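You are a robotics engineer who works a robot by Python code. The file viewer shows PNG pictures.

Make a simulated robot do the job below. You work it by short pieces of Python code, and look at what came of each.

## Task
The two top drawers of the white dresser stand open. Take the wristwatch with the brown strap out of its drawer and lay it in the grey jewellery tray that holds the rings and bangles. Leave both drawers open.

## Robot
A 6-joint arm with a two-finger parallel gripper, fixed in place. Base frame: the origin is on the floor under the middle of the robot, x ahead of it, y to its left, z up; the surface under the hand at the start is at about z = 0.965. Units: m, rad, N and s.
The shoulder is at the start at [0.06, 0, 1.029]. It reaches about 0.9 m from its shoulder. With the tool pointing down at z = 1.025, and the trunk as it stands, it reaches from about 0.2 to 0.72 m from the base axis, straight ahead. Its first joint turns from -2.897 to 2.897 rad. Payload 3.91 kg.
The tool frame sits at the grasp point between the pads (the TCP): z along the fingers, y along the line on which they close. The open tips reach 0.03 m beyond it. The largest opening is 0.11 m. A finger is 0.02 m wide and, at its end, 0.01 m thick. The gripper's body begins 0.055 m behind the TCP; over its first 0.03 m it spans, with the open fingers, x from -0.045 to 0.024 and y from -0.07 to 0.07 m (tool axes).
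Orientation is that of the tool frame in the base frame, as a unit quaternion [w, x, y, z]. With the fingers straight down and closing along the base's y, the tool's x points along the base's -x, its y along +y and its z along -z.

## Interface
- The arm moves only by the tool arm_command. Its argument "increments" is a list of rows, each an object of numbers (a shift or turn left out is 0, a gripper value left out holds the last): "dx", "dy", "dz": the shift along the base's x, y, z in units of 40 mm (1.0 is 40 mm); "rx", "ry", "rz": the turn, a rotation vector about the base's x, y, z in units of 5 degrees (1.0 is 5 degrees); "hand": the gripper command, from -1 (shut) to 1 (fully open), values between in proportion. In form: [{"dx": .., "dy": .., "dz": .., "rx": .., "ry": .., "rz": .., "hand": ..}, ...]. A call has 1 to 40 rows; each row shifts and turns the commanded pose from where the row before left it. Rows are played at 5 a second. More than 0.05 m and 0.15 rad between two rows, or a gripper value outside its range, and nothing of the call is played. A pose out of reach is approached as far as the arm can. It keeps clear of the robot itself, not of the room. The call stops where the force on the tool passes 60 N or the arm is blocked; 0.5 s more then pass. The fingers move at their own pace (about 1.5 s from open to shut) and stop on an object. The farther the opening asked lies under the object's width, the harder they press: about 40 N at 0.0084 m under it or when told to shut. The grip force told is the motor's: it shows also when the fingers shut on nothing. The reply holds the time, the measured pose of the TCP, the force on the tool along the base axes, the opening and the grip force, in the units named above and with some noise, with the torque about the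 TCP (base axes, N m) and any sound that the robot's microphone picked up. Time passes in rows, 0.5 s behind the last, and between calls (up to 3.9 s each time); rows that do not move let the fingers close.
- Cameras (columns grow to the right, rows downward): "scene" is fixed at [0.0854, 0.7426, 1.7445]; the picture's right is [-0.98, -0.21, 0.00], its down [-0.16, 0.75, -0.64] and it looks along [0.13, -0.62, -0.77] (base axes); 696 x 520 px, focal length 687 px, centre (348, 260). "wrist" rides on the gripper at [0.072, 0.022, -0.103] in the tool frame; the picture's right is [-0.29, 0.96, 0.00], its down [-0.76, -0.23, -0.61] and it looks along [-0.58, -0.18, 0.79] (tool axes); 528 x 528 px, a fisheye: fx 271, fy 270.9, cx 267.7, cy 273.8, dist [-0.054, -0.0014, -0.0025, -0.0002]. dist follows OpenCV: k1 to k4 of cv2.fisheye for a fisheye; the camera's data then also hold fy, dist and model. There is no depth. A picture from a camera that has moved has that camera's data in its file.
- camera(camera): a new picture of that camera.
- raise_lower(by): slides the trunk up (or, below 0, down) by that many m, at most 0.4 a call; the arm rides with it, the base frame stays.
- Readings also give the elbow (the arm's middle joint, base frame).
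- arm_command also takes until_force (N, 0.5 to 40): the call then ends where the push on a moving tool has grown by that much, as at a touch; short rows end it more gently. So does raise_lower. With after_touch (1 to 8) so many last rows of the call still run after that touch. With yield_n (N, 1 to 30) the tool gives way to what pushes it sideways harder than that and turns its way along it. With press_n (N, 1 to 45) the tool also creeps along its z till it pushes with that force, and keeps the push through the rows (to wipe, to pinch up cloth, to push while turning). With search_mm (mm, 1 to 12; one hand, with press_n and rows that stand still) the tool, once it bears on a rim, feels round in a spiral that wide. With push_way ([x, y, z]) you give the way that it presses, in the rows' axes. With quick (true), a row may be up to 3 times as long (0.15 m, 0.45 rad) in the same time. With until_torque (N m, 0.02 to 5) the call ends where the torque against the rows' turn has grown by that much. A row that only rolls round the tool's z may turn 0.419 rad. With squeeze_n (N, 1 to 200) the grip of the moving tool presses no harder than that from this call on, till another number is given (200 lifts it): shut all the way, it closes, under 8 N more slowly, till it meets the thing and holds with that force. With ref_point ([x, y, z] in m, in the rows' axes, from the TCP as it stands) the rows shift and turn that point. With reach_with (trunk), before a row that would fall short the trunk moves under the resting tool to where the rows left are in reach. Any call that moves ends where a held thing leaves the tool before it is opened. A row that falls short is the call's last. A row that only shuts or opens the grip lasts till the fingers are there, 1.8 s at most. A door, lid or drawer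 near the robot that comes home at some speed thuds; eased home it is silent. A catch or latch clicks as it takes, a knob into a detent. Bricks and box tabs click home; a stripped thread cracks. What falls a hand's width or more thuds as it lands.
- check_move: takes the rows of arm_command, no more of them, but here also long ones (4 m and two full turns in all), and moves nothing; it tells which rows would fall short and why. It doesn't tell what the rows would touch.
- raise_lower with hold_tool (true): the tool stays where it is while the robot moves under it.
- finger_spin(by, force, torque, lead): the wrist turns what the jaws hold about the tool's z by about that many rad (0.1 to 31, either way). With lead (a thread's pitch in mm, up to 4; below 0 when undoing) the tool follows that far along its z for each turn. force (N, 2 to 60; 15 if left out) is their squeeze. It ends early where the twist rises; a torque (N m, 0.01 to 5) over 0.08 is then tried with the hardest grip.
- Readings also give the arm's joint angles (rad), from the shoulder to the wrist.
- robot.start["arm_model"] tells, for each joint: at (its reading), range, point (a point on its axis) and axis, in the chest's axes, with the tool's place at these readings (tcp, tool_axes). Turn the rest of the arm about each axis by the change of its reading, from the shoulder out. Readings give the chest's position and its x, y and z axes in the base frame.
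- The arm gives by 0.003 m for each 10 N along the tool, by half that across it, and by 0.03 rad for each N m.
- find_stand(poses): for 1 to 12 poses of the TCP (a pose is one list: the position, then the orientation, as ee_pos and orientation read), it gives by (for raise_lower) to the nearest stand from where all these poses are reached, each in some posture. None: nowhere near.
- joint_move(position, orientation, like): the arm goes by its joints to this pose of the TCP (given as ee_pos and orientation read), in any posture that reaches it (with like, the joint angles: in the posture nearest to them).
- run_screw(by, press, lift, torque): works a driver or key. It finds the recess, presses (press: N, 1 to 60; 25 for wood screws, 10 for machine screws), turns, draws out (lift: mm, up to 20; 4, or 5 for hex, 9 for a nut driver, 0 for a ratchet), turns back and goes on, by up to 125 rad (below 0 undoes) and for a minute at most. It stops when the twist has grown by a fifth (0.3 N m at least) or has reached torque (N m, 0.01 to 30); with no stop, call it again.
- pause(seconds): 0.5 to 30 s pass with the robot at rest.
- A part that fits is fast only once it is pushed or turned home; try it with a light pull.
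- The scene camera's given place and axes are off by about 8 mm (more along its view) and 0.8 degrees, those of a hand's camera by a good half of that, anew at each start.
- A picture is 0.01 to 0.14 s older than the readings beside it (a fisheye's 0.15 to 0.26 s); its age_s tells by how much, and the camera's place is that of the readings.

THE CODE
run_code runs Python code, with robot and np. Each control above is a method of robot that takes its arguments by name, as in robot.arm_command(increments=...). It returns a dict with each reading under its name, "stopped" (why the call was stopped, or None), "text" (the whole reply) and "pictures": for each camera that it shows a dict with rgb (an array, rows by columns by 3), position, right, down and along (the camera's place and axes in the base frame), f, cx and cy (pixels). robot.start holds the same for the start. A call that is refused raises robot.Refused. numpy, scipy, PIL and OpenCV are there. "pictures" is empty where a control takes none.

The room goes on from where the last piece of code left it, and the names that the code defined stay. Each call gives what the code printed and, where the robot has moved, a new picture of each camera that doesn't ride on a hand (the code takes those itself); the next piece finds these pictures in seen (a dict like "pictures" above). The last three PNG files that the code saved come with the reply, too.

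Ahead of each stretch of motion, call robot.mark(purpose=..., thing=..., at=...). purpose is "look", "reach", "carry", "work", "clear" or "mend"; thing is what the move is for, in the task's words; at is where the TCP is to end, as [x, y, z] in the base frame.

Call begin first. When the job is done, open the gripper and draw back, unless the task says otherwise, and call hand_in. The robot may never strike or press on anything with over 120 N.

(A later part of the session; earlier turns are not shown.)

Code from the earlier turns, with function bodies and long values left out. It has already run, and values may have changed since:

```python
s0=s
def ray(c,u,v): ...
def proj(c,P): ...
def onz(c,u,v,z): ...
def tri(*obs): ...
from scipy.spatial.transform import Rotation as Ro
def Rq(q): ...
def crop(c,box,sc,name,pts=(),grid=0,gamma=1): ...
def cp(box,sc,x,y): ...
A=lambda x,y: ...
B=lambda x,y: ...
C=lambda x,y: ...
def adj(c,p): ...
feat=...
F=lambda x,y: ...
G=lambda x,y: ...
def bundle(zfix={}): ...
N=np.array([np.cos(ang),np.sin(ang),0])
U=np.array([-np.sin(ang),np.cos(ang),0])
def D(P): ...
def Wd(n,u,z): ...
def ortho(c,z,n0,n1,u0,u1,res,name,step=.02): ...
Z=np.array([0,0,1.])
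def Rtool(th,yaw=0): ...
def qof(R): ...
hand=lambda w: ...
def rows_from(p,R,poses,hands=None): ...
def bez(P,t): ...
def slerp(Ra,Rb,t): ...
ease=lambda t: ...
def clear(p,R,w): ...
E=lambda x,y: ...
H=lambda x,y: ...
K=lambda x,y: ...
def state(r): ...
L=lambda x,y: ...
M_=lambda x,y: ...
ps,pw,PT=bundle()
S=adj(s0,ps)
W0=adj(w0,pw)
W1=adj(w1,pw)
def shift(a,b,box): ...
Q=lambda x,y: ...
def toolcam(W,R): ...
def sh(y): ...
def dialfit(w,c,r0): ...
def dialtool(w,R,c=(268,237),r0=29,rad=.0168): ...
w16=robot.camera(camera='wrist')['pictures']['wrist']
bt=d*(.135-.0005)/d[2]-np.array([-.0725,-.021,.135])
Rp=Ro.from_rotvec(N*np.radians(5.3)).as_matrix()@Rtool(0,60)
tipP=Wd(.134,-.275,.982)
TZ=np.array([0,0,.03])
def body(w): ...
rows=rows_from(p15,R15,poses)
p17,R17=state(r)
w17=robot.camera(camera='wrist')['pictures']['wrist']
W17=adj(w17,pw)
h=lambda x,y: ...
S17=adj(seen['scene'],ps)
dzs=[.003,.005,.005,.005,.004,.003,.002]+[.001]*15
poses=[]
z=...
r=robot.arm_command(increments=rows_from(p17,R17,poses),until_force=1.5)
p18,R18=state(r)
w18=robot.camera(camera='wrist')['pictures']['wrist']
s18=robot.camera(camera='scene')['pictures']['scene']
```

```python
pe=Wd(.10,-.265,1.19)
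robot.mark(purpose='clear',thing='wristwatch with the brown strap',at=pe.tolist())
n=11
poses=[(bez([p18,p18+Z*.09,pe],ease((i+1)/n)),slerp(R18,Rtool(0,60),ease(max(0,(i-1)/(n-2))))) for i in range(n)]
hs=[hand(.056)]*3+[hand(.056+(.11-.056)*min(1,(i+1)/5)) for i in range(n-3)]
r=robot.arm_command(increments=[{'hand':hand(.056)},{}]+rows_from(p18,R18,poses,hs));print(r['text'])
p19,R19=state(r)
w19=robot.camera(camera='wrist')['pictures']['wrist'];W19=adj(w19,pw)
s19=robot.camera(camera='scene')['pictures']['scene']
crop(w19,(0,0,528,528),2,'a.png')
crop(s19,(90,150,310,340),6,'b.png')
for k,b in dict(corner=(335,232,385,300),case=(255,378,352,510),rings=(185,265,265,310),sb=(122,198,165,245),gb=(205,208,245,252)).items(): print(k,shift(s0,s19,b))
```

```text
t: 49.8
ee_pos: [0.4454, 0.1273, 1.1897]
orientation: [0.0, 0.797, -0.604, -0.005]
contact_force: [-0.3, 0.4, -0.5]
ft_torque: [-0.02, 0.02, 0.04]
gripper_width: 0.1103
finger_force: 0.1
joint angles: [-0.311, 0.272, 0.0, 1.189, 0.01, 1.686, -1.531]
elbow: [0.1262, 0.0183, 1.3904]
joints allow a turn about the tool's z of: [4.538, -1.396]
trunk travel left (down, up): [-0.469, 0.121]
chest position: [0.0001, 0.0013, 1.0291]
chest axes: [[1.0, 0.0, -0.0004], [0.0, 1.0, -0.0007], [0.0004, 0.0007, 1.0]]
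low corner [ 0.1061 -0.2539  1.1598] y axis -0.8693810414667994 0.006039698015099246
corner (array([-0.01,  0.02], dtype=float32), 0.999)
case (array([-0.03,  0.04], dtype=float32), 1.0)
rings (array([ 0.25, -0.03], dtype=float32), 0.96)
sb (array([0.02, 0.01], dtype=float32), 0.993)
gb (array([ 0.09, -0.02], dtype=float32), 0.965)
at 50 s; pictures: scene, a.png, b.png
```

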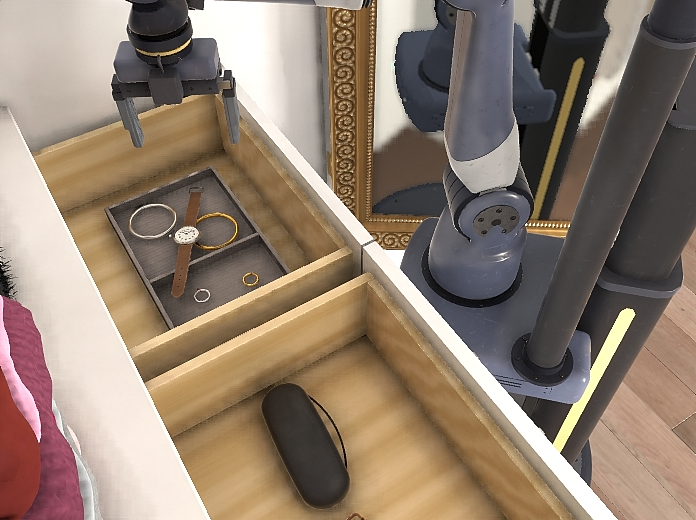

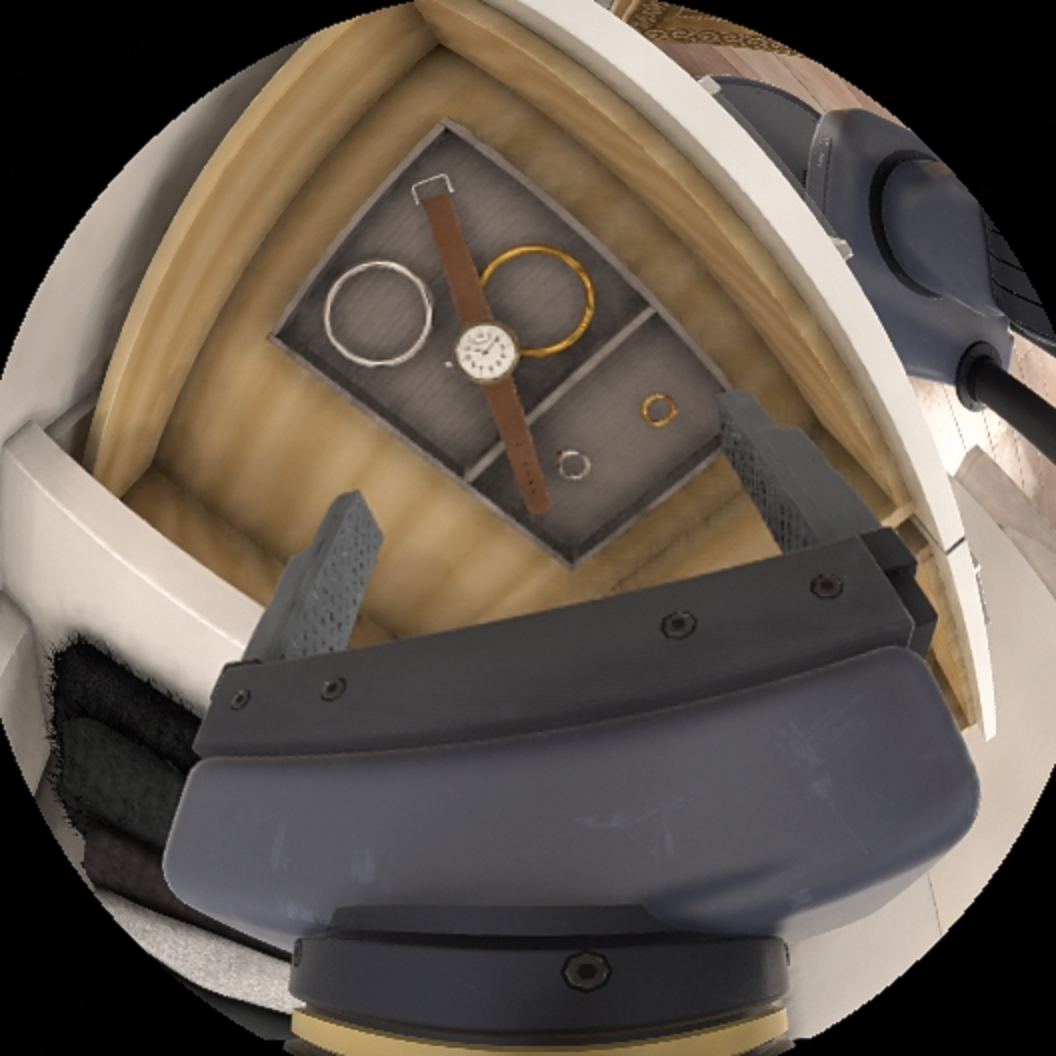

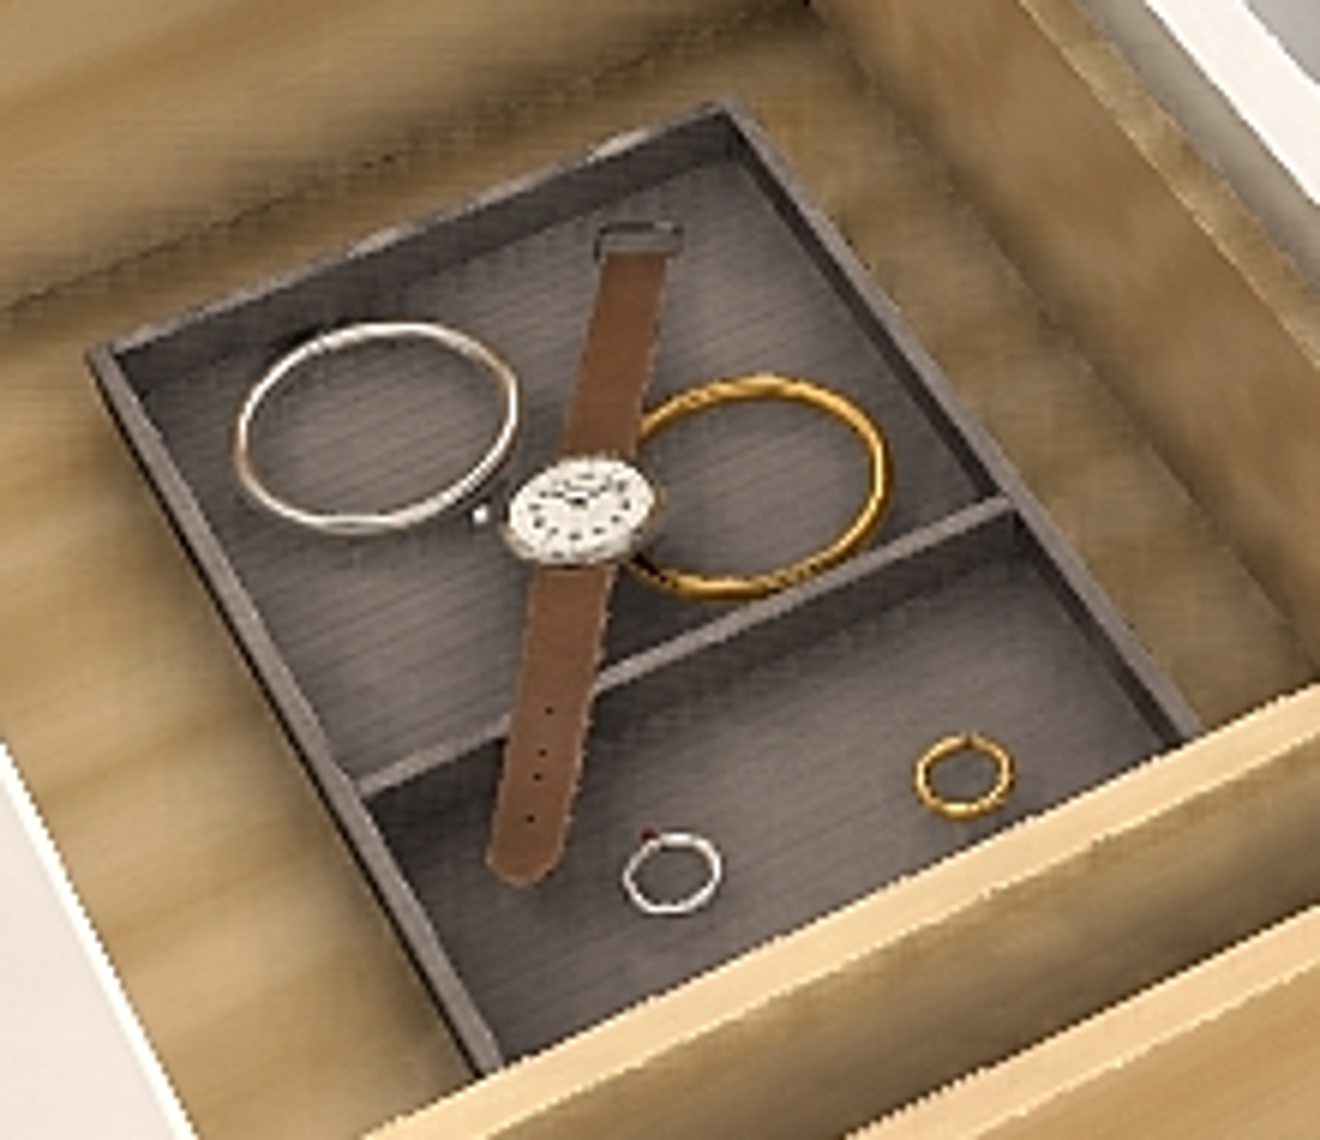

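Request:
hand_in()

```text
Handed in.
```

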